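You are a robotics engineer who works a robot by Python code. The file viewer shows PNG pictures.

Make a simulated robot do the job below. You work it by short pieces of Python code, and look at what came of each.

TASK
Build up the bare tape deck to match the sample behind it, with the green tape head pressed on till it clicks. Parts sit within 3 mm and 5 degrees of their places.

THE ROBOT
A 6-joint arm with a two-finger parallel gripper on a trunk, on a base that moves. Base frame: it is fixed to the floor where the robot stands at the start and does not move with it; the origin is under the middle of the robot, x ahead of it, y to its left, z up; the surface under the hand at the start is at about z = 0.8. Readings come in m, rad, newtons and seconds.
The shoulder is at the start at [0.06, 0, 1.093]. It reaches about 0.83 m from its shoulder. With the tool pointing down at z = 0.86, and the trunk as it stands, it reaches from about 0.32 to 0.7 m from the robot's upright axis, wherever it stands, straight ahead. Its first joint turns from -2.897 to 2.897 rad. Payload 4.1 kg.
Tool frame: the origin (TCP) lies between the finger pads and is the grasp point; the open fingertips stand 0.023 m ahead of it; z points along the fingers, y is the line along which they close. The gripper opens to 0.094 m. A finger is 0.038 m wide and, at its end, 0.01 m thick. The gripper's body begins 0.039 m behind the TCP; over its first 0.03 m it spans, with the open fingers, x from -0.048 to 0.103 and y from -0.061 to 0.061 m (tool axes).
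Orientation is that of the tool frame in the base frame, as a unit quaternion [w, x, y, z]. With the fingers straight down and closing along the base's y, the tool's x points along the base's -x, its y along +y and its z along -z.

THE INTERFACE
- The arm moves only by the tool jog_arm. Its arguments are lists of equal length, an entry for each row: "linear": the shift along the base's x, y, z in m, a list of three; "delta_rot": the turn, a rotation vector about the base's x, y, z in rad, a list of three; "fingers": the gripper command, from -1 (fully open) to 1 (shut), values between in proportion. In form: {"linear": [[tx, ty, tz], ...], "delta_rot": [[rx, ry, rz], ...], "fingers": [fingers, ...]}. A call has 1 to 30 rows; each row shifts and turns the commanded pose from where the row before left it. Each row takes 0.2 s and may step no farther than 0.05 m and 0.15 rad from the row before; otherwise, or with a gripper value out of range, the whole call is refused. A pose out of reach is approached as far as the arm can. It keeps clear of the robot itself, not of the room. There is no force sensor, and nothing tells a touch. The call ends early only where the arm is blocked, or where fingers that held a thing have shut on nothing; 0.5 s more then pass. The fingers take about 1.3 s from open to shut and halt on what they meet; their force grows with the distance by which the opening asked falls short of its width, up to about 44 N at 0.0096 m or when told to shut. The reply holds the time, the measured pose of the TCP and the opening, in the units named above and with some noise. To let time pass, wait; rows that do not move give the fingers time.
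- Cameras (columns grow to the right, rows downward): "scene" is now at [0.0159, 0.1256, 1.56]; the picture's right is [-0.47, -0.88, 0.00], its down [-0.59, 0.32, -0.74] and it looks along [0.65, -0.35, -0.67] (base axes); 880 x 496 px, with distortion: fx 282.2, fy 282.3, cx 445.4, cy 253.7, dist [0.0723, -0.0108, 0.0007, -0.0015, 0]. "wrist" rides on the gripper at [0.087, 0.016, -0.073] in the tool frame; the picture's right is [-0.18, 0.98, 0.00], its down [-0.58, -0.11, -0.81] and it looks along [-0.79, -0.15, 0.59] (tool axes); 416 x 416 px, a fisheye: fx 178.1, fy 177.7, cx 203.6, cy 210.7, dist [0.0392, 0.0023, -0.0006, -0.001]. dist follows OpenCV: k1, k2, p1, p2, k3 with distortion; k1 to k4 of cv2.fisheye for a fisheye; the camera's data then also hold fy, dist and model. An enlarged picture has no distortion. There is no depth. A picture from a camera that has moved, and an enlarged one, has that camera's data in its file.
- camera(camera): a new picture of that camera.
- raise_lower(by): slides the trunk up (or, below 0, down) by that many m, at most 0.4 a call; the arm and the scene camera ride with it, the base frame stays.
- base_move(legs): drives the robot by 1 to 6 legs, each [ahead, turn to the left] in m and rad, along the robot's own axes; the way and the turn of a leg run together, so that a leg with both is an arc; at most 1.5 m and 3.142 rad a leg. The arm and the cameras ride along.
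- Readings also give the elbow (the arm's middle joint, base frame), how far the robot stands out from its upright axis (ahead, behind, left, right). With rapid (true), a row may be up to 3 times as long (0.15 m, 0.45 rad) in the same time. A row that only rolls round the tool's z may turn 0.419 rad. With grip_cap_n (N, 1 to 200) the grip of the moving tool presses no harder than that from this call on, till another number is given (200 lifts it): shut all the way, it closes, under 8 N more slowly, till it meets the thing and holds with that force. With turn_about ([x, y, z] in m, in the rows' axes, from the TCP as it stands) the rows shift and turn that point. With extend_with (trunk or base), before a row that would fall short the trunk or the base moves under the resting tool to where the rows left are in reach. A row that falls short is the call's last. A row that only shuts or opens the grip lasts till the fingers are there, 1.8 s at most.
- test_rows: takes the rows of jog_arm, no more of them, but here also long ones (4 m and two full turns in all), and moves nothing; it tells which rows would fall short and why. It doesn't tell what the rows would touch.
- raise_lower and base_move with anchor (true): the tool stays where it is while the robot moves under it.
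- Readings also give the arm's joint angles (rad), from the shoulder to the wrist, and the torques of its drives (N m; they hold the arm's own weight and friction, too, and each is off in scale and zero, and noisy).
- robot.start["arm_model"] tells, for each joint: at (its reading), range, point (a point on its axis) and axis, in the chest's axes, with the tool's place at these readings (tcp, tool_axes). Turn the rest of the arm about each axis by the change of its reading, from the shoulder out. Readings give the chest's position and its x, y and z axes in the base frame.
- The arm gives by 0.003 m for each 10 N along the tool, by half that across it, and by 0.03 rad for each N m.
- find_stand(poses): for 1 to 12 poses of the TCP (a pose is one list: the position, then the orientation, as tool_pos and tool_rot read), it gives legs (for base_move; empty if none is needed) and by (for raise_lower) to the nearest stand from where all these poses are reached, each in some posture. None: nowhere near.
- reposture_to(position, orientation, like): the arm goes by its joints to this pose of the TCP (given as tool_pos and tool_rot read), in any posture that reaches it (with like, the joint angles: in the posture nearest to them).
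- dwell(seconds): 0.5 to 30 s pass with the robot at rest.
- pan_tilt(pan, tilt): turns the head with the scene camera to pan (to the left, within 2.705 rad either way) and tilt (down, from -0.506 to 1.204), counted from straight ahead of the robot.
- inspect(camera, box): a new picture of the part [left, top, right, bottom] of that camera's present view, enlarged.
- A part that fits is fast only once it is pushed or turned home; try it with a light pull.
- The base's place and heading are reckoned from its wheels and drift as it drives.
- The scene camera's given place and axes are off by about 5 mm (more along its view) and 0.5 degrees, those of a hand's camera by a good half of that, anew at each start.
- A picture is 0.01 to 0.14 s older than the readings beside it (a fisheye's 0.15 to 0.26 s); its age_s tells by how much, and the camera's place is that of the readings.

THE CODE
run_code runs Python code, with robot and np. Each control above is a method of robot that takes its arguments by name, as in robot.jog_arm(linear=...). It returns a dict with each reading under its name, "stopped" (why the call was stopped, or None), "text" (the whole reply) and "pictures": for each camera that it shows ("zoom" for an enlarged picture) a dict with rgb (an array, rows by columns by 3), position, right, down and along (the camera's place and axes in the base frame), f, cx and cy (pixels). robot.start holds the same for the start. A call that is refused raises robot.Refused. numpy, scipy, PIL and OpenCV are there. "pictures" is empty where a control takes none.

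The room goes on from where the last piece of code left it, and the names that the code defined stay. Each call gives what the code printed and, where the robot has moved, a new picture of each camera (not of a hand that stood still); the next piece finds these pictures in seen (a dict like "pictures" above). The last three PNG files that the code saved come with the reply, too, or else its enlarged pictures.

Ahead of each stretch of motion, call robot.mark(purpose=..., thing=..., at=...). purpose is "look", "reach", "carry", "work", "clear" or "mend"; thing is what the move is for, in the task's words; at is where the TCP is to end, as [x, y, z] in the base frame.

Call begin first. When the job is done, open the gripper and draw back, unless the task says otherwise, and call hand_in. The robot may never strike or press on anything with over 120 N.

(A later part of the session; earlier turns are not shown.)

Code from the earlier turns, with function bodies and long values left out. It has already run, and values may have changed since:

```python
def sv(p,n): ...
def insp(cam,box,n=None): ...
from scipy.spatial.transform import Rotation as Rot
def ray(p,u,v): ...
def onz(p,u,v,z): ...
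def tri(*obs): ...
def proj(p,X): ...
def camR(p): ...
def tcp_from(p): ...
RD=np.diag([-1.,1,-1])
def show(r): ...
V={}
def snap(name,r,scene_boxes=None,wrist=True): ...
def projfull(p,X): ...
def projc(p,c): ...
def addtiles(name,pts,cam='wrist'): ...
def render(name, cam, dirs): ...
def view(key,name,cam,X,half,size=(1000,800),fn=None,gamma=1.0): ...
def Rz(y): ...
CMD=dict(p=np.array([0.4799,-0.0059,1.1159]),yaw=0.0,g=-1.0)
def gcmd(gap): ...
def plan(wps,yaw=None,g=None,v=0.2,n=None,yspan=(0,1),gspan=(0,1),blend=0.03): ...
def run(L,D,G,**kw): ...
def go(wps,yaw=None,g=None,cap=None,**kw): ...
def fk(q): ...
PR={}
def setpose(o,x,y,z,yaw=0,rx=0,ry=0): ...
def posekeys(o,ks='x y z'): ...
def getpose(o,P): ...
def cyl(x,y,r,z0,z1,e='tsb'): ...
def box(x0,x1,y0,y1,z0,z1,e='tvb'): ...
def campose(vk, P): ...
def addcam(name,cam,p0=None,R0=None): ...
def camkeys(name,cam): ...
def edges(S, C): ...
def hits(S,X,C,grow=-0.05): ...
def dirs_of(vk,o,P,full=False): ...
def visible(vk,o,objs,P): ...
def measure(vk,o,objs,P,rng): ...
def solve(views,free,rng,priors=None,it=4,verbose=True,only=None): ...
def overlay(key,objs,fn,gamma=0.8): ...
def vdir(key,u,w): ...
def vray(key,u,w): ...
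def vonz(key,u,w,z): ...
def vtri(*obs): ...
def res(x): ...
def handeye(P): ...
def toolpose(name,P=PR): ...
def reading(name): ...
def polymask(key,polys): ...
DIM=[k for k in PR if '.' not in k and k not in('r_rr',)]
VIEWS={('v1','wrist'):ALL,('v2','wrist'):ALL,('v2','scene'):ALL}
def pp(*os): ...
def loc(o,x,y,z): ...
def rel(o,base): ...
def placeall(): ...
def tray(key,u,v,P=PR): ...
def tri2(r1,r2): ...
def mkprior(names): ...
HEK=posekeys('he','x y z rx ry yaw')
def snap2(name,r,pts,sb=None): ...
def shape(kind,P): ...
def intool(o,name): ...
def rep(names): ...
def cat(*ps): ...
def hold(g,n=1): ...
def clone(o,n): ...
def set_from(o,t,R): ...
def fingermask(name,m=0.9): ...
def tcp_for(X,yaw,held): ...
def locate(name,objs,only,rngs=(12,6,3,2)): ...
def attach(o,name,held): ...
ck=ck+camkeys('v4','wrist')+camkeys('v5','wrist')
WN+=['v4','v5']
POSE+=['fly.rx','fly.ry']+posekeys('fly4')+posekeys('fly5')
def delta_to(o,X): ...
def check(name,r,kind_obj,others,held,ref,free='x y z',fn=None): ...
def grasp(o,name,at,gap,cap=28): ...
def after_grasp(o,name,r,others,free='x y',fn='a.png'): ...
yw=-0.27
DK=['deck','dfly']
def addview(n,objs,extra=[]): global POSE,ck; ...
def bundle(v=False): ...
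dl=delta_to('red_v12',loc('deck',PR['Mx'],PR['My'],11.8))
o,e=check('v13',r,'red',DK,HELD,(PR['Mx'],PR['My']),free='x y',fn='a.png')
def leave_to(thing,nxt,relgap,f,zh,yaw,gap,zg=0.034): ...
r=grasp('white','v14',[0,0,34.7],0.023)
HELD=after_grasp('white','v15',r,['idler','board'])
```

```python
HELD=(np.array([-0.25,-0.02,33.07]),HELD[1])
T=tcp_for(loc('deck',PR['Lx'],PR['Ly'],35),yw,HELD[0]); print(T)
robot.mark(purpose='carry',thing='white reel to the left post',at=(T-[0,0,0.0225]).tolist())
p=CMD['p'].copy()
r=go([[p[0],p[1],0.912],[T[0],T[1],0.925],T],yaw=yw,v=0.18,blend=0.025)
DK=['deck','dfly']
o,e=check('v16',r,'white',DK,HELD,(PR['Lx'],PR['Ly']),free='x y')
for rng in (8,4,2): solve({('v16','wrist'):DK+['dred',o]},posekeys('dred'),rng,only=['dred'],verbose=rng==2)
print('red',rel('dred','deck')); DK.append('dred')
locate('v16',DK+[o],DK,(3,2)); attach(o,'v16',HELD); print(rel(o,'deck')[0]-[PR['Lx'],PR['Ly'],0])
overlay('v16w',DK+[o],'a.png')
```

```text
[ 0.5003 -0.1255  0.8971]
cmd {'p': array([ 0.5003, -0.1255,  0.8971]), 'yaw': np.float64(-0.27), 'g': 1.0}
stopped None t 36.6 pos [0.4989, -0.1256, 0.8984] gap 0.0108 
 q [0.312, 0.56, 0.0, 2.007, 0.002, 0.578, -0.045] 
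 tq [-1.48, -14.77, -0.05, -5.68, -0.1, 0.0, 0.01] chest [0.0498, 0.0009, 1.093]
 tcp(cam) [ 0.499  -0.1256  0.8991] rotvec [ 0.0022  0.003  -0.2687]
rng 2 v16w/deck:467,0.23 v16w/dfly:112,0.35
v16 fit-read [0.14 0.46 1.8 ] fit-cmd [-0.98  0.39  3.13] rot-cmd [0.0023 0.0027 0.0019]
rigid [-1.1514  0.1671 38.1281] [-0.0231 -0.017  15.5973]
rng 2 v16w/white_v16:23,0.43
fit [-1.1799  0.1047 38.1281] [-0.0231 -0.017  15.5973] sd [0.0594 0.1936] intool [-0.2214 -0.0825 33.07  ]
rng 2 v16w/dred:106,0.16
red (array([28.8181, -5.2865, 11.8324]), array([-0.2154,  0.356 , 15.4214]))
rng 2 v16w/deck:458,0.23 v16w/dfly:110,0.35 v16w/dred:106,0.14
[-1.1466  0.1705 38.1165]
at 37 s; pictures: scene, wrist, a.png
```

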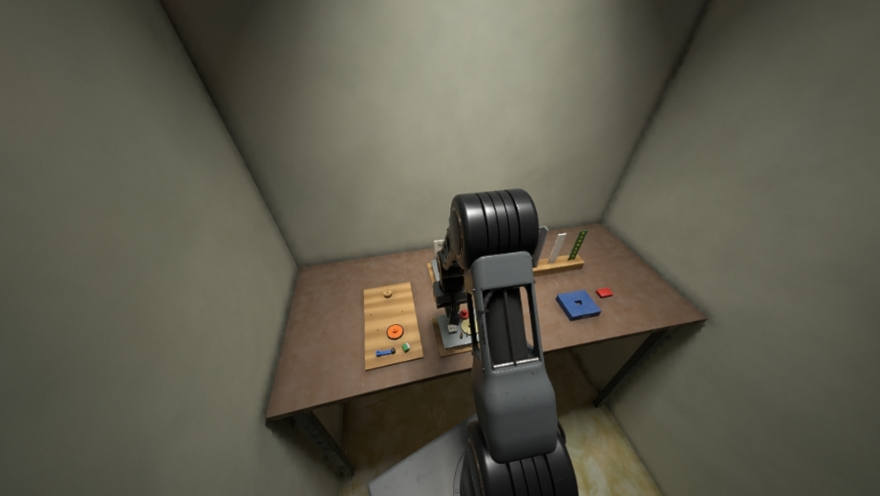

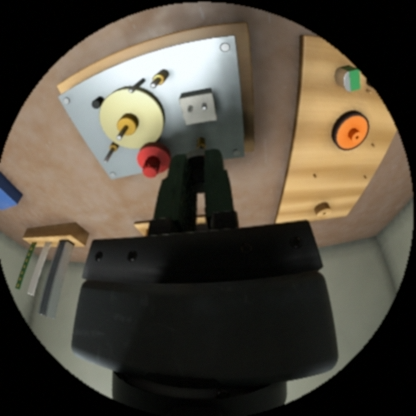

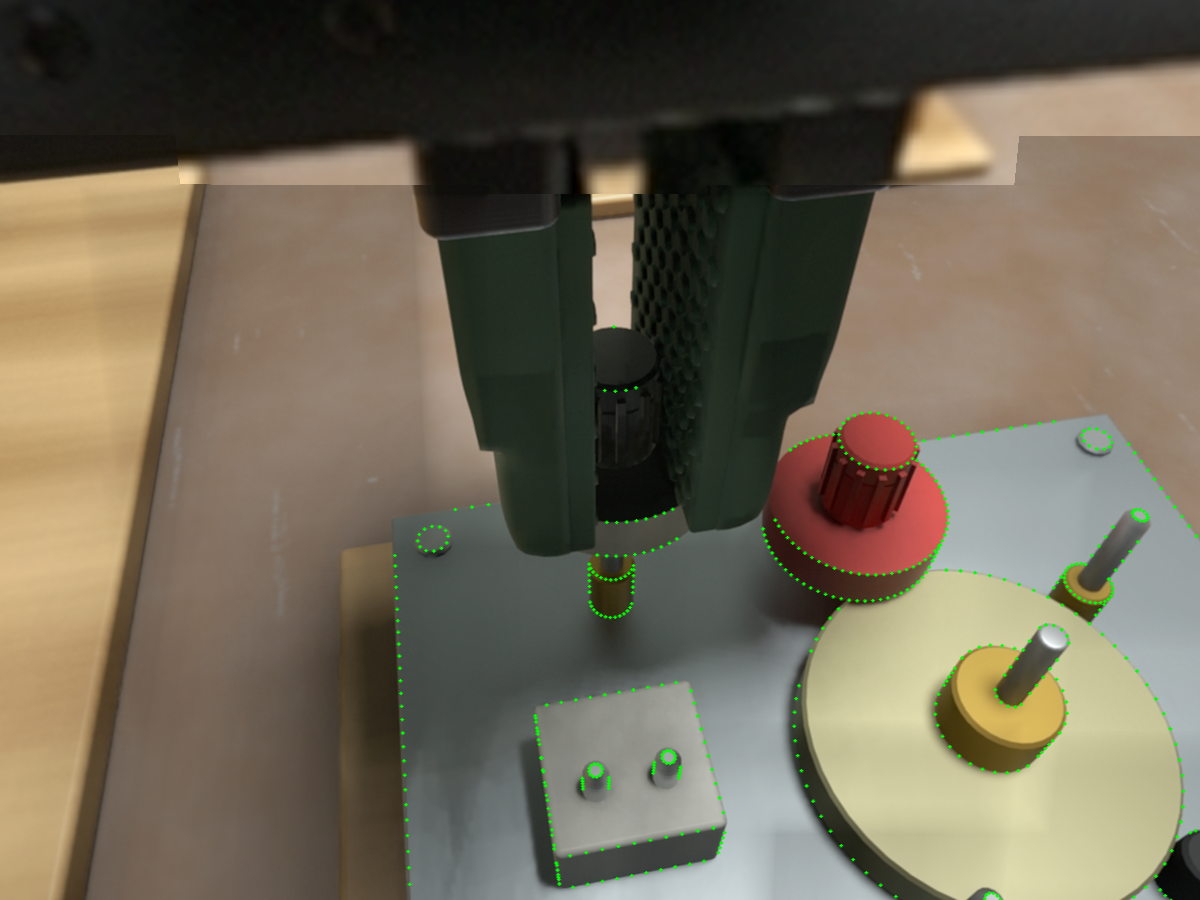

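```python
o2,e=check('v16b',r,'white',DK,HELD,(PR['Lx'],PR['Ly']),free='x y')
for n in ('v11','v12','v13','v14','v15','v16','v16b'):
    v=V[n]; print(n,v['wrist']['p']['age_s'],[t['age_s'] for t in v['wrist']['tiles'][::6]],v['wrist']['p']['position'],((fk(v['r']['joint angles'])[0]-v['cmd']['p'])*1000).round(1),((np.array(v['r']['tool_pos'])-v['cmd']['p'])*1000).round(1),((tcp_from(v['wrist']['p'])[0]-v['cmd']['p'])*1000).round(1),(toolpose(n)[0]-v['cmd']['p']*1000).round(1),v['r']['trunk travel left (down, up)'])
```

```text
rng 2 v16bw/deck:458,0.24 v16bw/dfly:109,0.35 v16bw/dred:106,0.13
v16b fit-read [0.16 0.46 1.79] fit-cmd [-0.96  0.39  3.11] rot-cmd [0.0022 0.0029 0.0019]
rigid [-1.1446  0.1676 38.1142] [-0.0272 -0.0054 15.5972]
rng 2 v16bw/white_v16b:23,0.37
fit [-1.1656  0.0945 38.1142] [-0.0272 -0.0054 15.5972] sd [0.0586 0.1914] intool [-0.229 -0.093 33.07 ]
v11 0.174 [0.174, 0.174, 0.174, 0.174] [ 0.4098 -0.1279  0.9708] [ 0.3 -0.  -0.1] [-0.3 -0.4 -1.3] [-0.2 -0.3  0.5] [0.3 0.1 0.9] [-0.523, 0.067]
v12 0.171 [0.171, 0.171, 0.171, 0.171] [ 0.4077 -0.1272  0.9603] [ 0.9 -0.   0.7] [-1.3  0.2  0.2] [-2.   0.5  1.1] [0.2 0.3 1. ] [-0.523, 0.067]
v13 0.185 [0.185, 0.185, 0.185, 0.185] [ 0.4093 -0.1278  0.9486] [0.5 0.3 1.2] [-1.2  0.2  0.2] [-0.5 -0.1  2.2] [-0.1  0.5  2.5] [-0.523, 0.067]
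v14 0.176 [0.176, 0.176, 0.176, 0.176] [0.5586 0.0899 0.9386] [-0.5  1.1  0.5] [-1.1  1.7  0.8] [-1.3  1.1  1.6] [-0.9  0.9  2. ] [-0.523, 0.067]
v15 0.188 [0.188, 0.188, 0.188, 0.188] [0.5595 0.0881 0.9166] [-0.   0.6  0.6] [-0.7  0.5 -0.2] [-1.4  0.2  1.9] [-1.1  0.2  0.2] [-0.523, 0.067]
v16 0.198 [0.198, 0.198, 0.198, 0.198] [ 0.42   -0.087   0.9722] [-0.6 -0.   0.7] [-1.4 -0.1  1.3] [-1.3 -0.1  2. ] [-1.   0.4  3.1] [-0.523, 0.067]
v16b 0.198 [0.198, 0.198, 0.198, 0.198] [ 0.42   -0.087   0.9722] [-0.6 -0.   0.7] [-1.4 -0.1  1.3] [-1.3 -0.1  2. ] [-1.   0.4  3.1] [-0.523, 0.067]
at 37 s; pictures: 551_zoom.png, 552_zoom.png, 553_zoom.png
```

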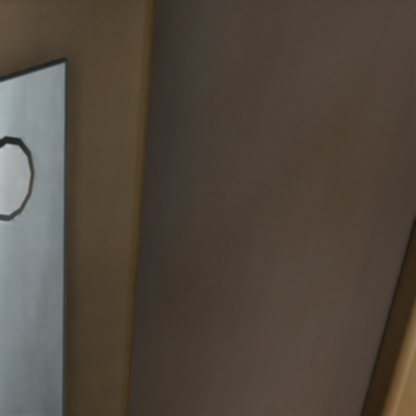

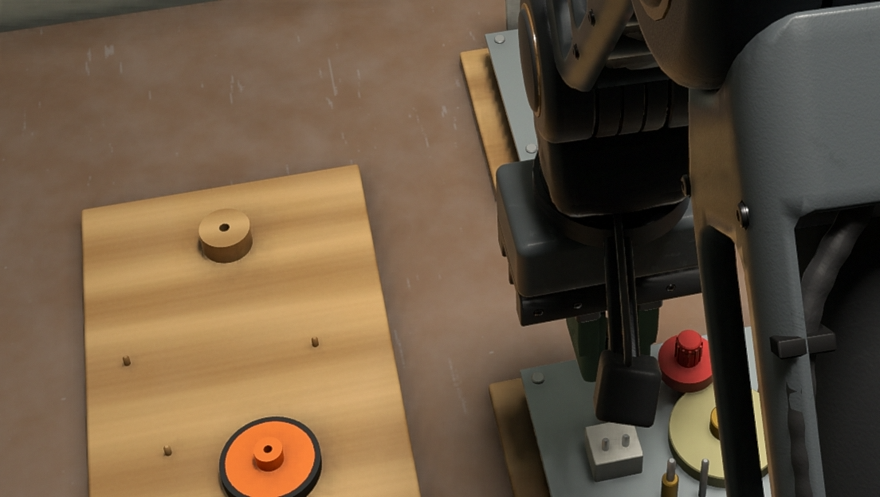

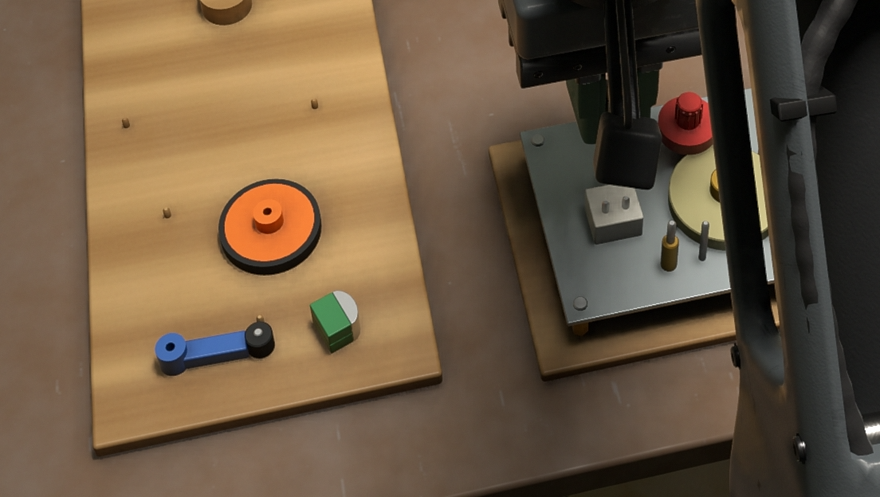

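```python
def go(wps,yaw=None,g=None,cap=None,settle=1,**kw):
    L,D,G=plan(wps,yaw,g,**kw)
    if settle: L,D,G=cat((L,D,G),hold(G[-1],settle))
    return run(L,D,G,**({'grip_cap_n':cap} if cap else {}))
r=go([CMD['p']+[0.0008,-0.0003,-0.0045]],v=0.02)
o,e=check('v17',r,'white',DK,HELD,(PR['Lx'],PR['Ly']),free='x y',fn='a.png')
```

```text
cmd {'p': array([ 0.5011, -0.1258,  0.8926]), 'yaw': np.float64(-0.27), 'g': 1.0}
stopped None t 37.3 pos [0.5009, -0.1241, 0.8937] gap 0.0108 
 q [0.311, 0.572, 0.0, 2.002, 0.002, 0.571, -0.044] 
 tq [-1.18, -14.09, -0.15, -5.82, -0.24, -0.08, 0.01] chest [0.0497, 0.001, 1.093]
 tcp(cam) [ 0.4987 -0.1259  0.894 ] rotvec [ 0.0016  0.0031 -0.2706]
rng 2 v17w/deck:451,0.21 v17w/dfly:112,0.36 v17w/dred:101,0.14
v17 fit-read [ 0.38 -0.11  0.45] fit-cmd [-0.61  0.54  1.72] rot-cmd [0.0024 0.0024 0.0013]
rigid [ 0.0194  0.3371 32.2215] [-0.0127 -0.0355 15.5677]
rng 2 v17w/white_v17:23,0.48
fit [-0.0203  0.3182 32.2215] [-0.0127 -0.0355 15.5677] sd [0.0589 0.1852] intool [-0.2104 -0.0389 33.0701]
at 37 s; pictures: scene, wrist, a.png
```

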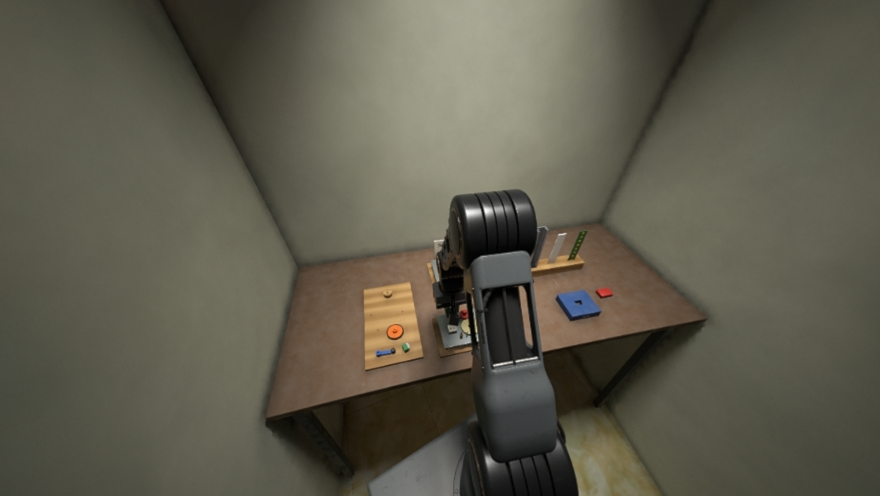

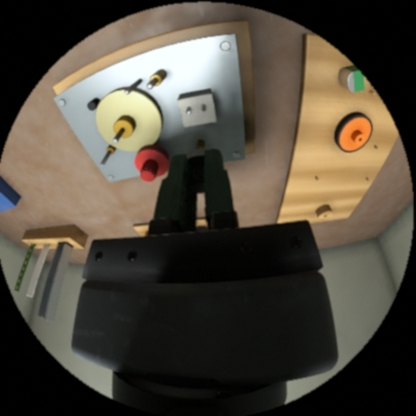

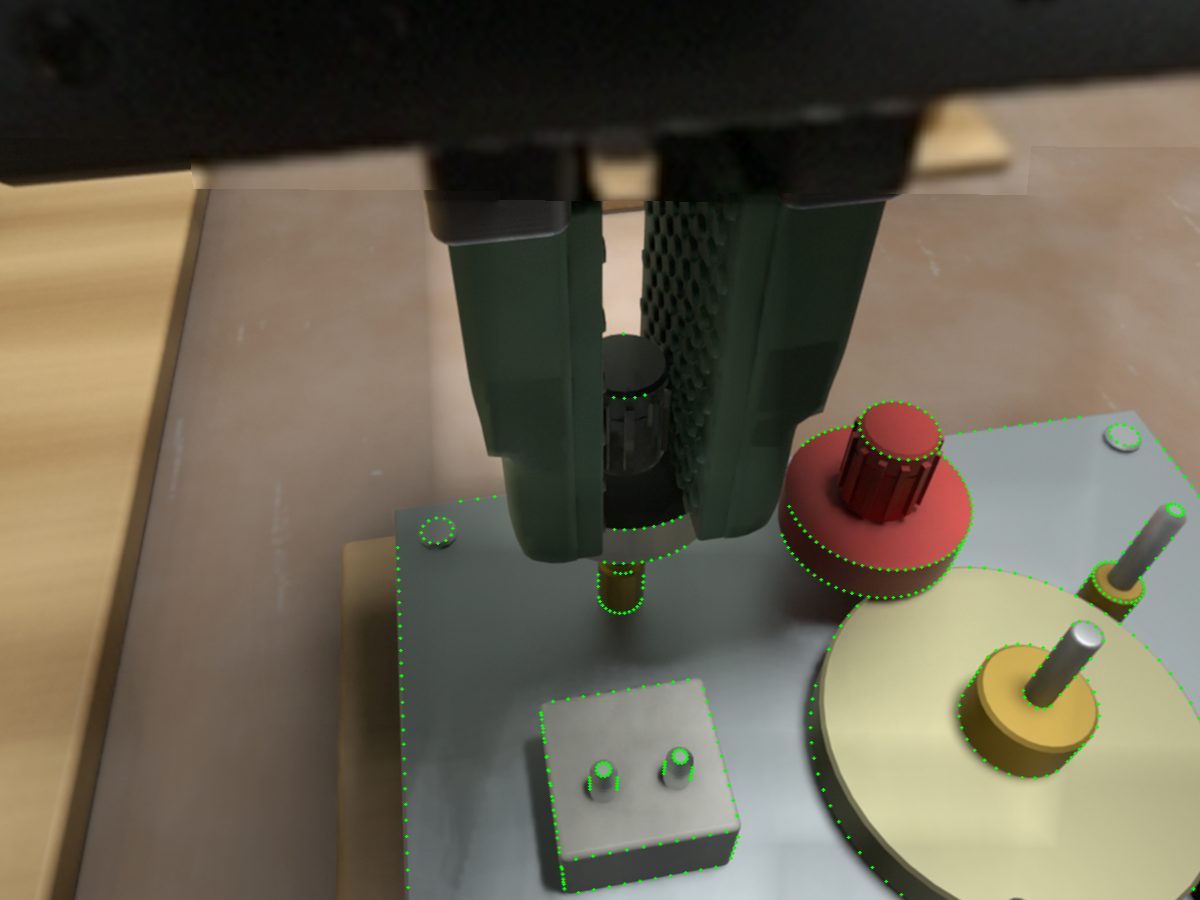

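```python
ref=(PR['Lx'],PR['Ly'])
dl=delta_to(o,loc('deck',*ref,24.0)); print(dl)
r=go([CMD['p']+[dl[0],dl[1],-0.0015],CMD['p']+dl],v=0.02,blend=0.001)
o,e=check('v18',r,'white',DK,HELD,ref,free='x y')
assert e[2]<25.6 and np.abs(e[:2]).max()<0.8
dl=delta_to(o,loc('deck',*ref,11.6)); print(dl)
r=go([CMD['p']+dl],v=0.03)
o,e=check('v19',r,'white',DK,HELD,ref,free='x y',fn='a.png')
assert e[2]<13.6 and np.abs(e[:2]).max()<0.8
clone(o,'dwhite')
r=leave_to('white reel','orange idler wheel',0.021,getpose('idler',PR)[0]/1000,0.860,-0.27,0.030,zg=0.0328)
snap2('v20',r,[]); fingermask('v20'); OB=['idler','arm','head','board']
locate('v20',OB,OB); rep(['v20']); print(intool('idler','v20')[0]); overlay('v20w',OB,'b.png')
```

```text
[-0.0001 -0.0003 -0.0082]
cmd {'p': array([ 0.5011, -0.1261,  0.8844]), 'yaw': np.float64(-0.27), 'g': 1.0}
stopped None t 38.4 pos [0.5007, -0.1258, 0.883] gap 0.0108 
 q [0.312, 0.597, 0.0, 1.998, 0.002, 0.552, -0.045] 
 tq [-0.83, -14.35, -0.26, -5.38, -0.07, -0.11, -0.1] chest [0.0497, 0.001, 1.093]
 tcp(cam) [ 0.4997 -0.1256  0.886 ] rotvec [ 0.0029  0.0042 -0.2703]
rng 2 v18w/deck:436,0.24 v18w/dfly:114,0.32 v18w/dred:97,0.14
v18 fit-read [0.3  0.27 1.21] fit-cmd [-0.37  0.65  1.31] rot-cmd [0.0023 0.0038 0.0011]
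rigid [ 0.1986  0.1697 23.5922] [-0.0306  0.0458 15.5539]
rng 2 v18w/white_v18:22,0.41
fit [ 0.1695  0.0546 23.5922] [-0.0306  0.0458 15.5539] sd [0.062  0.1958] intool [-0.2208 -0.1351 33.07  ]
[-0.0002 -0.     -0.012 ]
cmd {'p': array([ 0.5009, -0.1261,  0.8724]), 'yaw': np.float64(-0.27), 'g': 1.0}
stopped None t 39.3 pos [0.5, -0.1253, 0.875] gap 0.0108 
 q [0.312, 0.625, 0.0, 1.995, 0.002, 0.525, -0.045] 
 tq [-0.7, -13.63, -0.03, -5.04, -0.09, -0.21, -0.11] chest [0.0495, 0.001, 1.093]
 tcp(cam) [ 0.4995 -0.1269  0.8748] rotvec [ 0.0008  0.002  -0.2698]
rng 2 v19w/deck:414,0.28 v19w/dfly:110,0.36 v19w/dred:96,0.15
v19 fit-read [0.45 0.42 0.44] fit-cmd [-0.31  0.5   2.52] rot-cmd [0.0018 0.0028 0.0014]
rigid [ 0.1604 -0.0143 12.8006] [-0.049  -0.0145 15.5695]
rng 2 v19w/white_v19:19,0.25
fit [ 0.1735 -0.0802 12.8006] [-0.049  -0.0145 15.5695] sd [0.0656 0.206 ] intool [-0.263  -0.0859 33.0699]
cmd {'p': array([ 0.5009, -0.1261,  0.8724]), 'yaw': np.float64(-0.27), 'g': 0.553191489361702}
stopped None t 40.3 pos [0.5001, -0.1257, 0.8738] gap 0.0209 
 q [0.312, 0.627, 0.0, 1.995, 0.002, 0.524, -0.045] 
 tq [-1.26, -14.31, -0.14, -5.43, -0.12, -0.09, -0.06] chest [0.0497, 0.001, 1.0929]
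 tcp(cam) [ 0.4996 -0.126   0.8741] rotvec [ 0.002   0.0031 -0.2695]
cmd {'p': array([0.5546, 0.0344, 0.86  ]), 'yaw': np.float64(-0.27), 'g': 0.36170212765957455}
stopped None t 42.8 pos [0.5537, 0.035, 0.8592] gap 0.0298 
 q [-0.077, 0.726, 0.0, 1.848, 0.005, 0.565, 0.342] 
 tq [-1.5, -16.17, -0.12, -6.34, -0.14, 0.01, -0.03] chest [0.0497, 0.001, 1.093]
 tcp(cam) [0.5535 0.0338 0.8604] rotvec [ 0.0023 -0.0018 -0.2727]
rng 2 v20w/idler:134,0.21 v20w/arm:117,0.38 v20w/head:59,0.58 v20w/board:66,0.31
v20 fit-read [-0.1   0.16  0.12] fit-cmd [-0.61  0.29  0.14] rot-cmd [ 0.0011 -0.0035 -0.0014]
[-0.5103 -0.2148 50.7928]
at 43 s; pictures: scene, wrist, a.png, b.png
```

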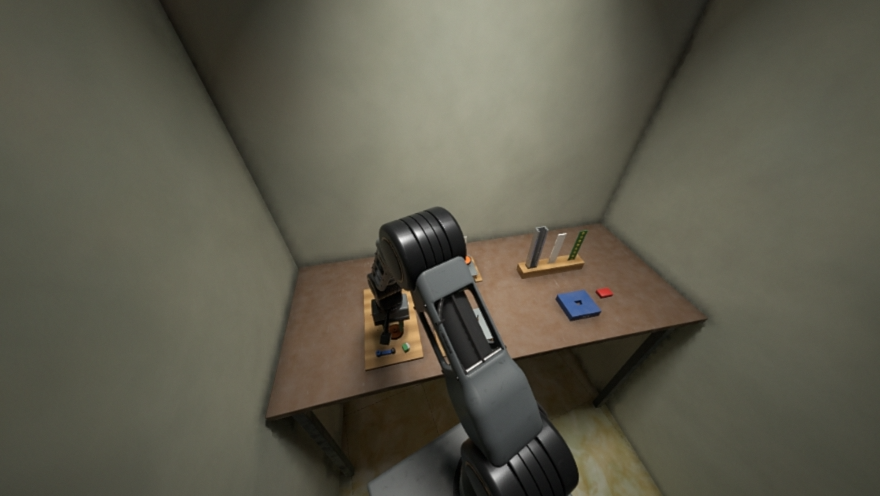

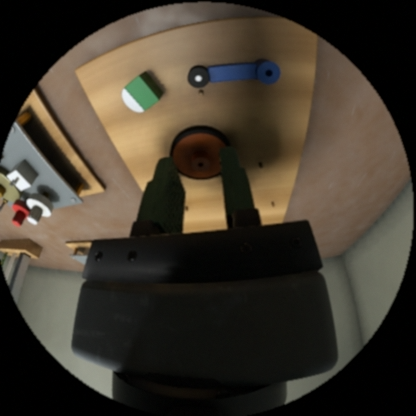

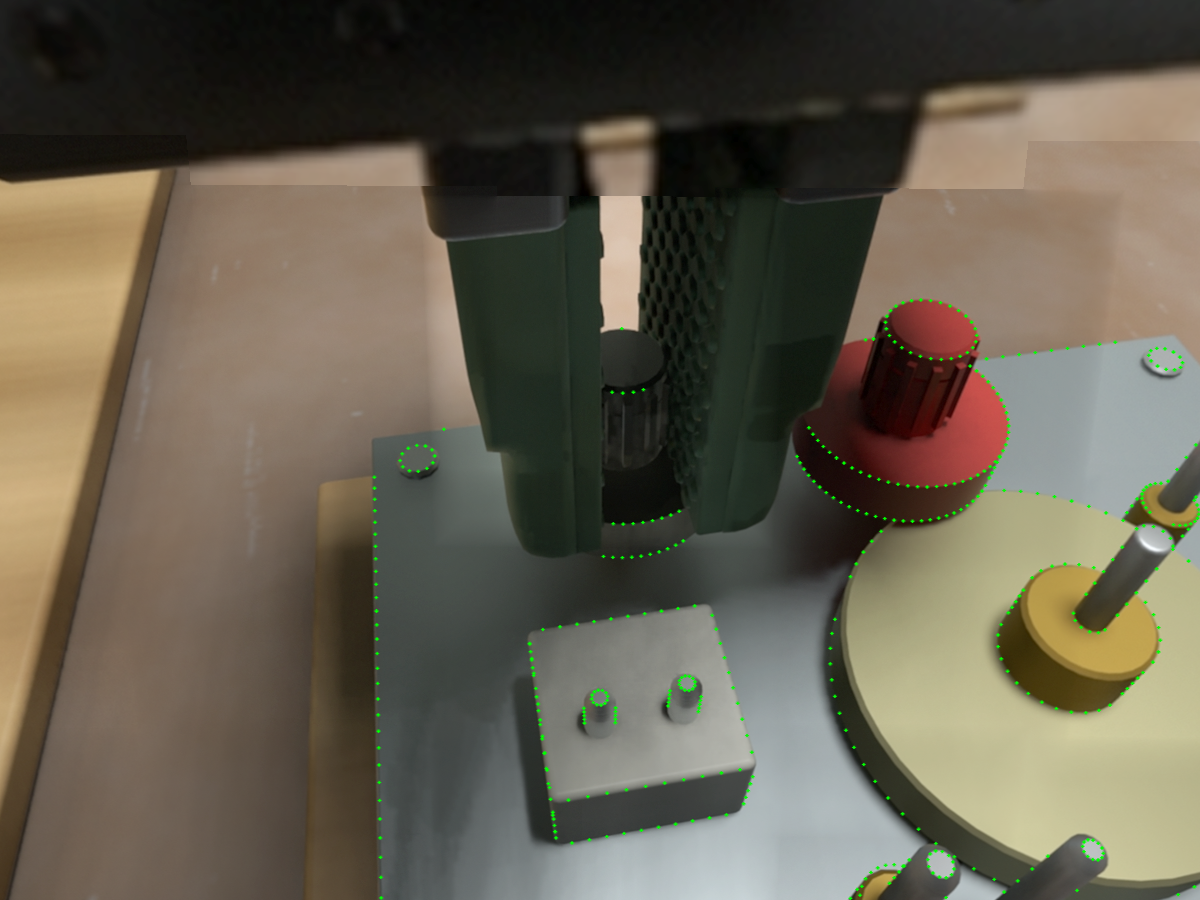

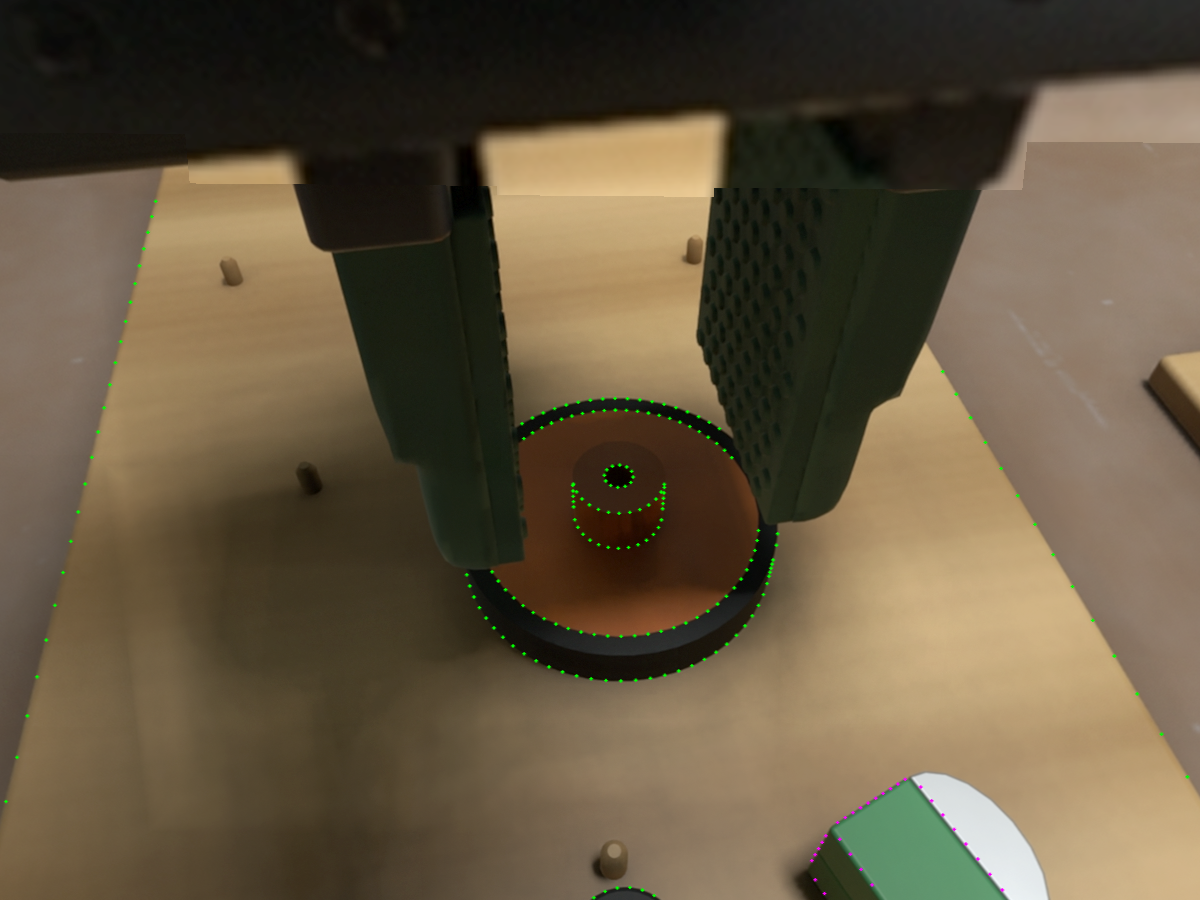

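```python
addview('v14',['white','idler','board']); addview('v20',OB); addview('v17',DK+['white_v17'],posekeys('dred')+posekeys('white_v17'))
bundle(); pp('deck','idler','arm','head','he'); print(intool('idler','v20')[0],intool('white_v17','v17')[0])
r=grasp('idler','v20',[0,0,32.8],0.024)
HELD=after_grasp('idler','v21',r,['arm','head','board'])
```

```text
deck [ 462.57 -153.71  828.88] [-0.2694  0.      0.    ]
idler [554.72  34.45 809.  ] [0. 0. 0.]
arm [510.05  99.55 809.11] [-1.8702  0.      0.    ]
head [489.25  28.36 808.76] [-1.4973  0.      0.    ]
he [-3.62  0.84  1.3 ] [-0.0006 -0.0025 -0.0006]
[-0.6554 -0.2425 50.991 ] [-0.1907  0.0038 32.9229]
move [ 0.0006 -0.0004 -0.0182]
cmd {'p': array([0.5552, 0.034 , 0.8418]), 'yaw': np.float64(-0.27), 'g': 1.0}
stopped None t 44.5 pos [0.5556, 0.0354, 0.8419] gap 0.013 
 q [-0.077, 0.773, 0.0, 1.834, 0.005, 0.532, 0.342] 
 tq [-1.3, -16.78, -0.06, -5.25, -0.21, -0.1, 0.01] chest [0.0497, 0.001, 1.093]
 tcp(cam) [0.5535 0.0352 0.8426] rotvec [ 0.0053  0.     -0.2715]
rng 2 v21w/arm:117,0.14 v21w/head:58,0.21 v21w/board:63,0.23
rng 2 v21w/arm:117,0.14 v21w/head:58,0.20 v21w/board:67,0.25 v21w/idler_v21:78,0.19
v21 fit-read [-0.06 -0.21 -0.43] fit-cmd [-0.33  0.91  0.08] rot-cmd [ 0.0024 -0.0024 -0.0015]
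idler [554.72  34.45 809.  ] [0. 0. 0.]
idler_v21 [555.34  34.87 809.  ] [0. 0. 0.]
held [-0.3887 -0.0501 32.8889] [-0.0027  0.0021  0.2715]
rng 2 v21w/tmp:79,0.17
free [-0.3114 -0.0966 32.8317] [-0.0072  0.0058  0.2715]
at 45 s; pictures: scene, wrist, a.png
```

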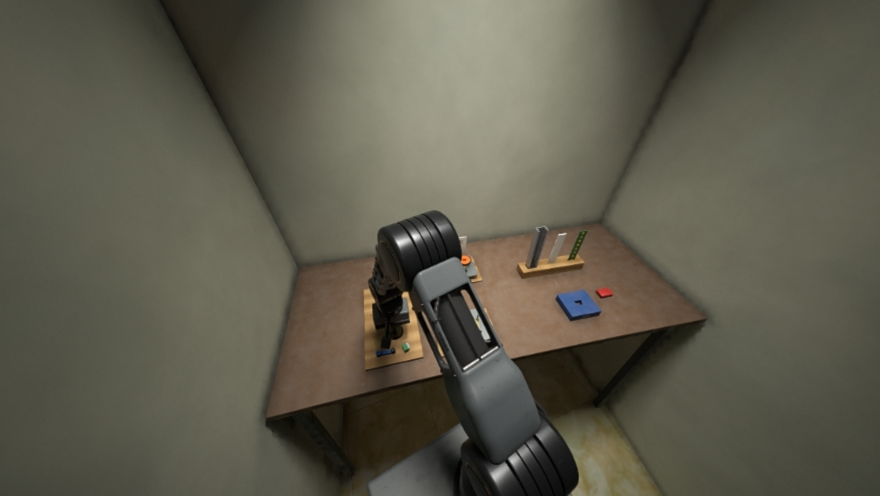

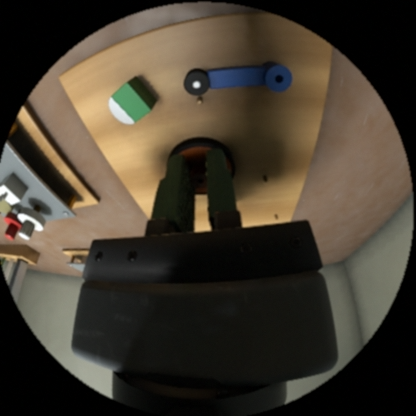

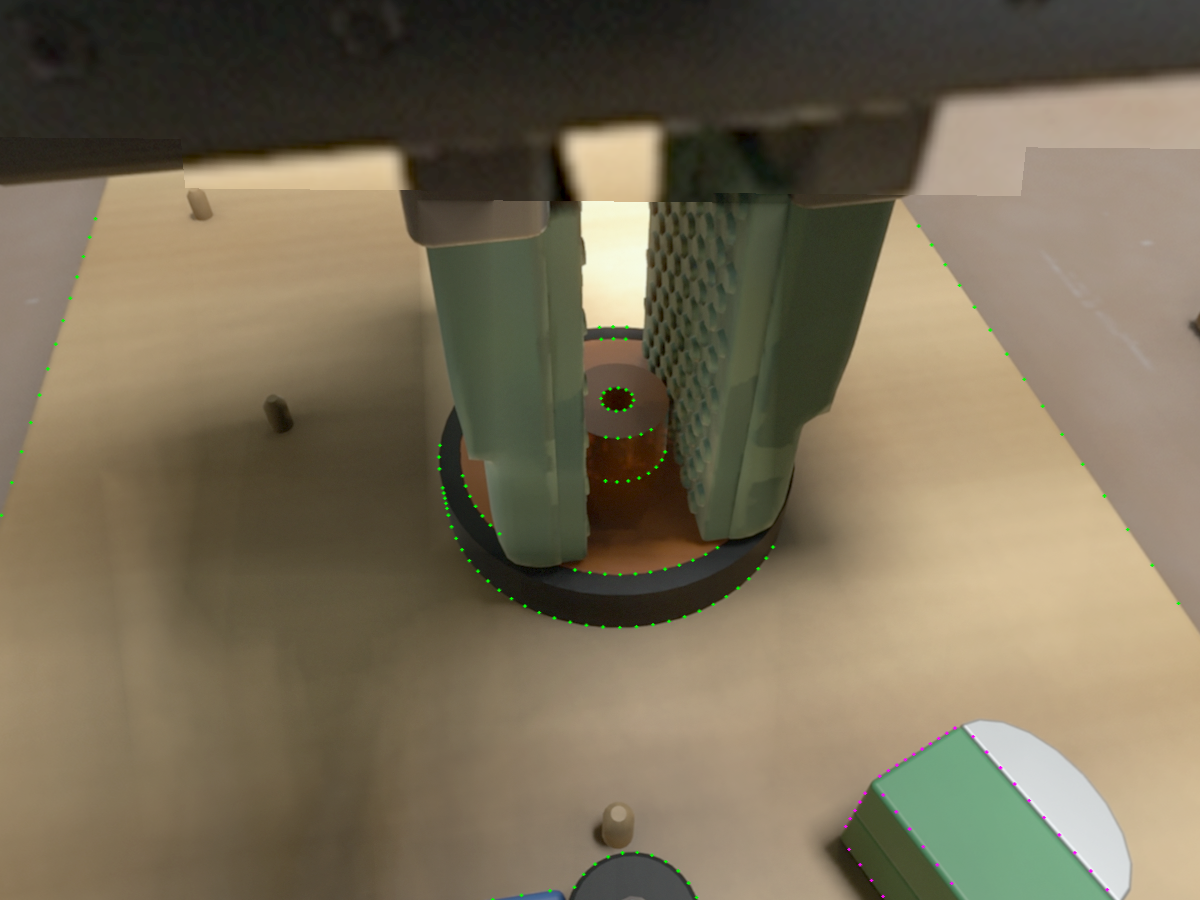

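```python
yw=PR['deck.yaw']-np.radians(25); ref=(PR['Rx'],PR['Ry'])
T=tcp_for(loc('deck',*ref,34.5),yw,HELD[0])+[0.0003,-0.0003,0]; print(T)
robot.mark(purpose='carry',thing='orange idler wheel to the right post',at=(T-[0,0,0.0225]).tolist())
p=CMD['p'].copy()
r=go([[p[0],p[1],0.92],[T[0],T[1],0.93],T],yaw=yw,yspan=(0.15,0.85),v=0.18,blend=0.025)
DK=['deck','dfly','dred']
o,e=check('v22',r,'idler',DK,HELD,ref,free='x y z')
for rng in (8,4,2): solve({('v22','wrist'):DK+['dwhite',o]},posekeys('dwhite'),rng,only=['dwhite'],verbose=rng==2)
print('white',rel('dwhite','deck')); DK.append('dwhite')
overlay('v22w',DK+[o],'a.png')
```

```text
[ 0.4619 -0.1963  0.8963]
cmd {'p': array([ 0.4619, -0.1963,  0.8963]), 'yaw': np.float64(-0.7057299721212875), 'g': 1.0}
stopped None t 47.9 pos [0.4612, -0.1959, 0.8968] gap 0.013 
 q [0.51, 0.548, 0.0, 2.037, 0.005, 0.553, 0.19] 
 tq [-1.17, -14.08, 0.15, -5.35, -0.13, -0.1, 0.01] chest [0.0497, 0.0009, 1.093]
 tcp(cam) [ 0.4607 -0.196   0.8967] rotvec [ 0.0023 -0.0031 -0.7052]
rng 2 v22w/deck:324,0.24 v22w/dfly:103,0.20 v22w/dred:100,0.23
v22 fit-read [0.44 0.08 1.02] fit-cmd [-0.21  0.34  1.37] rot-cmd [ 0.0005 -0.0051  0.001 ]
rigid [ 0.2362  0.119  35.868 ] [ 0.0006 -0.1165 -9.3891]
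rng 2 v22w/idler_v22:79,0.25
fit [ 0.2592  0.0862 35.8247] [ 0.0006 -0.1165 -9.3891] sd [0.0614 0.0594 0.1116] intool [-0.4232 -0.0702 32.9322]
rng 2 v22w/dwhite:128,0.14
white (array([28.9184, 36.9629, 12.3718]), array([-0.049 , -0.0145, 15.5701]))
at 48 s; pictures: scene, wrist, a.png
```

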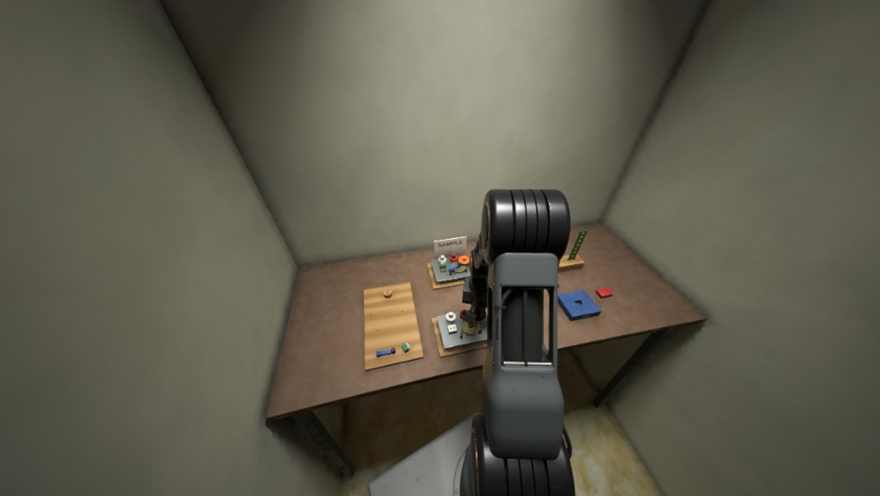

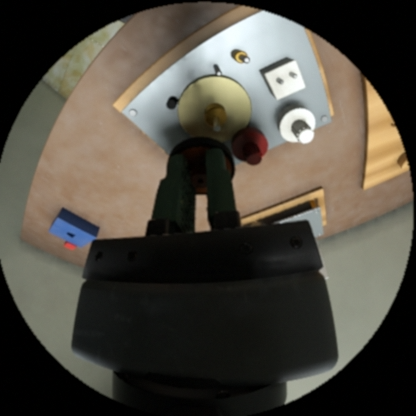

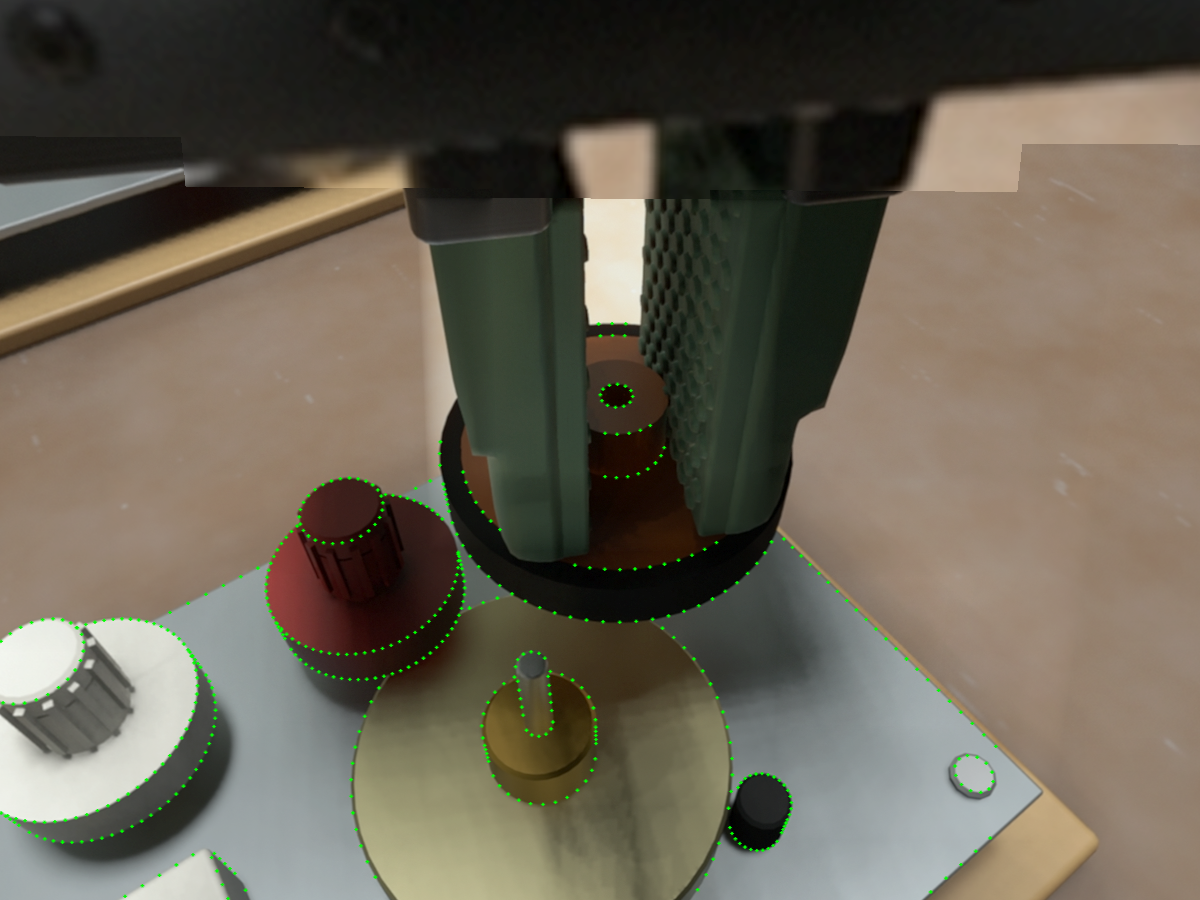

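```python
dl=delta_to(o,loc('deck',*ref,25.5)); print(dl)
r=go([CMD['p']+[dl[0],dl[1],-0.003],CMD['p']+dl],v=0.02,blend=0.001)
o,e=check('v23',r,'idler',DK,HELD,ref,free='x y z')
assert e[2]<27.2 and np.abs(e[:2]).max()<0.8
dl=delta_to(o,loc('deck',*ref,16.0)); print(dl)
r=go([CMD['p']+dl],v=0.025)
o,e=check('v24',r,'idler',DK,HELD,ref,free='x y z',fn='a.png')
assert e[2]<17.6 and np.abs(e[:2]).max()<0.8
dl=delta_to(o,loc('deck',*ref,11.6)); print(dl)
r=go([CMD['p']+dl],v=0.02)
o,e=check('v25',r,'idler',DK,HELD,ref,free='x y z',fn='a.png')
```

```text
[-0.0003 -0.     -0.0103]
cmd {'p': array([ 0.4616, -0.1963,  0.8859]), 'yaw': np.float64(-0.7057299721212875), 'g': 1.0}
stopped None t 49.0 pos [0.4602, -0.1957, 0.8867] gap 0.013 
 q [0.51, 0.572, 0.0, 2.035, 0.005, 0.531, 0.19] 
 tq [-0.89, -13.8, -0.33, -5.84, -0.17, -0.14, -0.04] chest [0.0497, 0.0009, 1.093]
 tcp(cam) [ 0.4606 -0.1965  0.8866] rotvec [ 0.0026 -0.0025 -0.705 ]
rng 2 v23w/deck:299,0.21 v23w/dfly:100,0.24 v23w/dred:96,0.25 v23w/dwhite:127,0.16
v23 fit-read [0.34 0.59 0.65] fit-cmd [-0.39  0.78  1.48] rot-cmd [ 0.0008 -0.0047  0.0008]
rigid [-0.3268  0.4181 25.6609] [ 0.0121 -0.0917 -9.3972]
rng 2 v23w/idler_v23:78,0.24
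fit [-0.3087  0.3851 25.6259] [ 0.0121 -0.0917 -9.3972] sd [0.0617 0.0622 0.1131] intool [-0.4189 -0.0725 32.9239]
[ 0.0002 -0.0005 -0.0096]
cmd {'p': array([ 0.4618, -0.1968,  0.8763]), 'yaw': np.float64(-0.7057299721212875), 'g': 1.0}
stopped None t 50.2 pos [0.4621, -0.1952, 0.876] gap 0.013 
 q [0.51, 0.6, 0.0, 2.032, 0.005, 0.508, 0.19] 
 tq [-0.89, -14.99, -0.07, -5.82, -0.11, 0.04, -0.12] chest [0.0497, 0.0009, 1.093]
 tcp(cam) [ 0.4607 -0.1957  0.8765] rotvec [ 0.002  -0.0026 -0.7052]
rng 2 v24w/deck:301,0.24 v24w/dfly:87,0.24 v24w/dred:86,0.28 v24w/dwhite:127,0.22
v24 fit-read [ 0.13 -0.19  0.25] fit-cmd [-0.28  0.94  0.23] rot-cmd [ 0.0011 -0.0049  0.0006]
rigid [ 0.0478  0.2271 14.7809] [ 0.0293 -0.0941 -9.4079]
rng 2 v24w/idler_v24:66,0.23
fit [ 0.0735  0.1988 14.7416] [ 0.0293 -0.0941 -9.4079] sd [0.0677 0.072  0.1235] intool [-0.4238 -0.0651 32.9283]
[-0.0001 -0.0002 -0.0031]
cmd {'p': array([ 0.4617, -0.197 ,  0.8732]), 'yaw': np.float64(-0.7057299721212875), 'g': 1.0}
stopped None t 50.9 pos [0.4617, -0.197, 0.8744] gap 0.013 
 q [0.511, 0.607, 0.0, 2.03, 0.009, 0.503, 0.185] 
 tq [-1.28, -13.79, -0.1, -5.6, -0.22, -0.22, -0.04] chest [0.0497, 0.001, 1.093]
 tcp(cam) [ 0.4607 -0.1969  0.8757] rotvec [ 0.003  -0.0051 -0.7056]
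rng 2 v25w/deck:309,0.25 v25w/dfly:90,0.24 v25w/dred:99,0.32 v25w/dwhite:128,0.26
v25 fit-read [-0.1   0.52 -0.09] fit-cmd [-0.46  0.74  1.44] rot-cmd [ 0.0019 -0.0046  0.0013]
rigid [-0.163  -0.1832 12.8499] [ 0.0689 -0.0634 -9.3707]
rng 2 v25w/idler_v25:67,0.24
fit [-0.0931 -0.2419 12.7376] [ 0.0689 -0.0634 -9.3707] sd [0.0732 0.0708 0.1288] intool [-0.4765 -0.0744 33.0013]
at 51 s; pictures: scene, wrist, a.png
```

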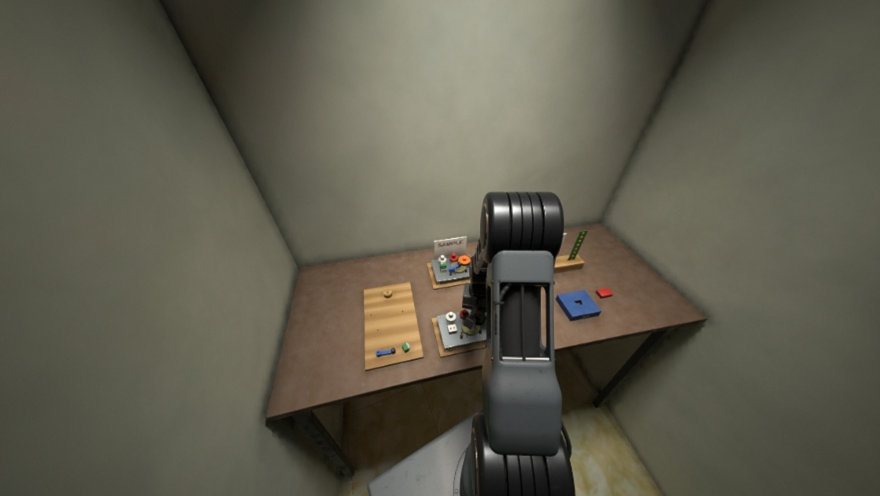

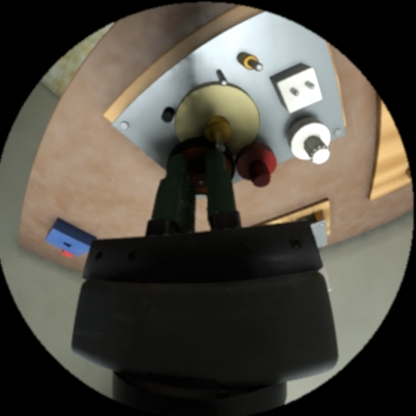

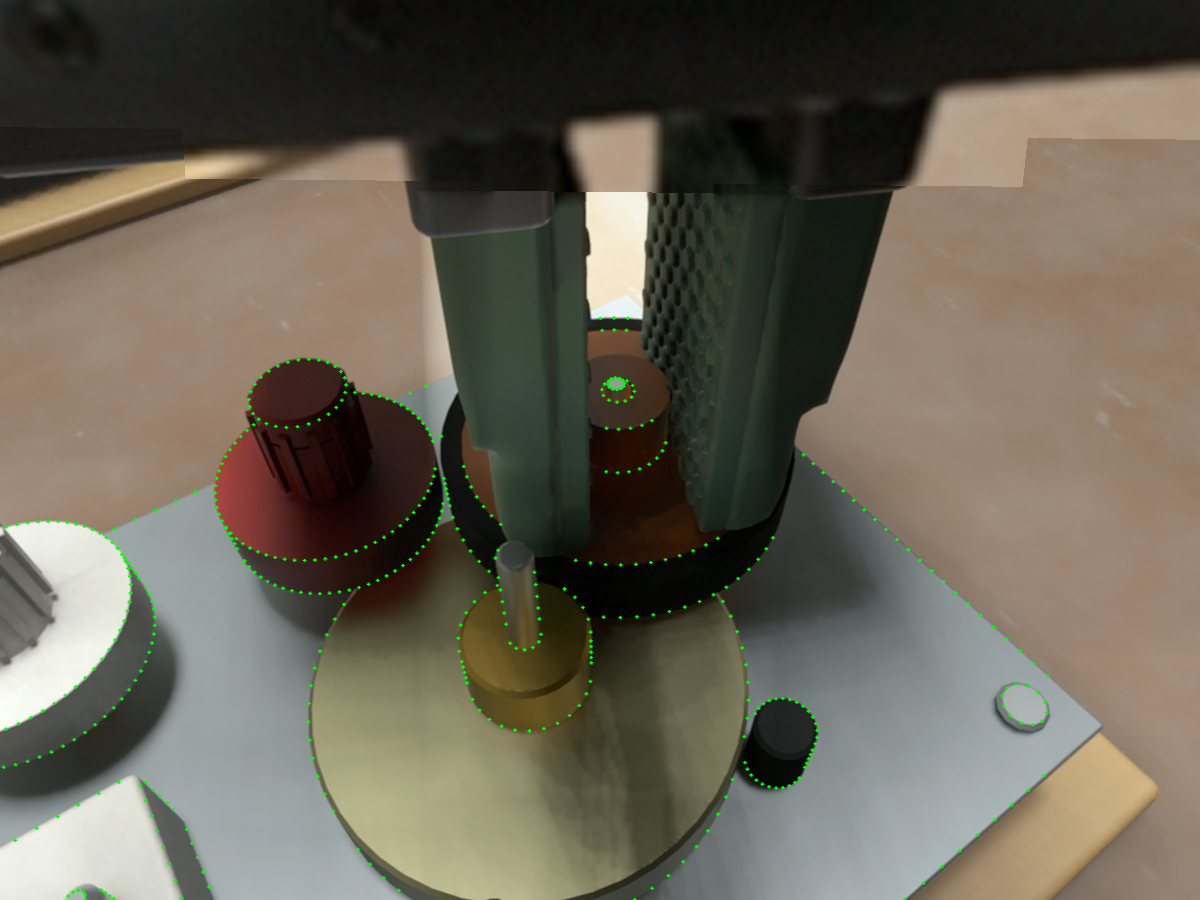

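```python
clone(o,'didler')
addview('v21',['arm','head','board','idler_v21'],posekeys('idler_v21')); addview('v22',DK+['idler_v22'],posekeys('dwhite')+posekeys('idler_v22')); bundle(); pp('head','arm','deck')
hy=PR['head.yaw']
r=leave_to('orange idler wheel','green tape head',0.022,loc('head',0.5,0,0)/1000,0.858,hy,0.036,zg=0.0285)
snap2('v26',r,[]); fingermask('v26'); OB=['arm','head','board']
locate('v26',OB,OB); rep(['v26']); h=intool('head','v26'); print(h[0],Rot.from_matrix(RD@h[1]).as_rotvec()); overlay('v26w',OB,'b.png')
```

```text
head [489.2   28.39 808.55] [-1.4968  0.      0.    ]
arm [510.01  99.59 809.06] [-1.8706  0.      0.    ]
deck [ 462.46 -153.71  828.78] [-0.2697  0.      0.    ]
cmd {'p': array([ 0.4617, -0.197 ,  0.8732]), 'yaw': np.float64(-0.7057299721212875), 'g': 0.5319148936170213}
stopped None t 51.7 pos [0.4617, -0.1971, 0.8739] gap 0.0218 
 q [0.511, 0.607, 0.0, 2.03, 0.005, 0.501, 0.188] 
 tq [-0.88, -14.57, -0.12, -5.25, -0.17, 0.04, -0.02] chest [0.0496, 0.001, 1.0929]
 tcp(cam) [ 0.4607 -0.197   0.8753] rotvec [ 0.0019 -0.0048 -0.7056]
cmd {'p': array([0.4892, 0.0279, 0.858 ]), 'yaw': np.float64(-1.496783888557443), 'g': 0.23404255319148937}
stopped None t 54.7 pos [0.4894, 0.0284, 0.8584] gap 0.036 
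 q [-0.073, 0.614, 0.0, 2.1, 0.005, 0.431, 1.567] 
 tq [-0.42, -14.08, 0.08, -5.36, -0.07, -0.11, -0.08] chest [0.0498, 0.001, 1.093]
 tcp(cam) [0.4899 0.0292 0.8579] rotvec [-0.0004  0.0051 -1.4975]
rng 2 v26w/arm:117,0.26 v26w/head:58,0.26 v26w/board:56,0.14
v26 fit-read [-1.08 -0.15  0.56] fit-cmd [-0.39  0.55  0.78] rot-cmd [ 0.0006  0.0039 -0.0026]
[-0.1242  0.5415 50.2339] [ 0.0038 -0.0009  0.0026]
at 55 s; pictures: scene, wrist, b.png
```

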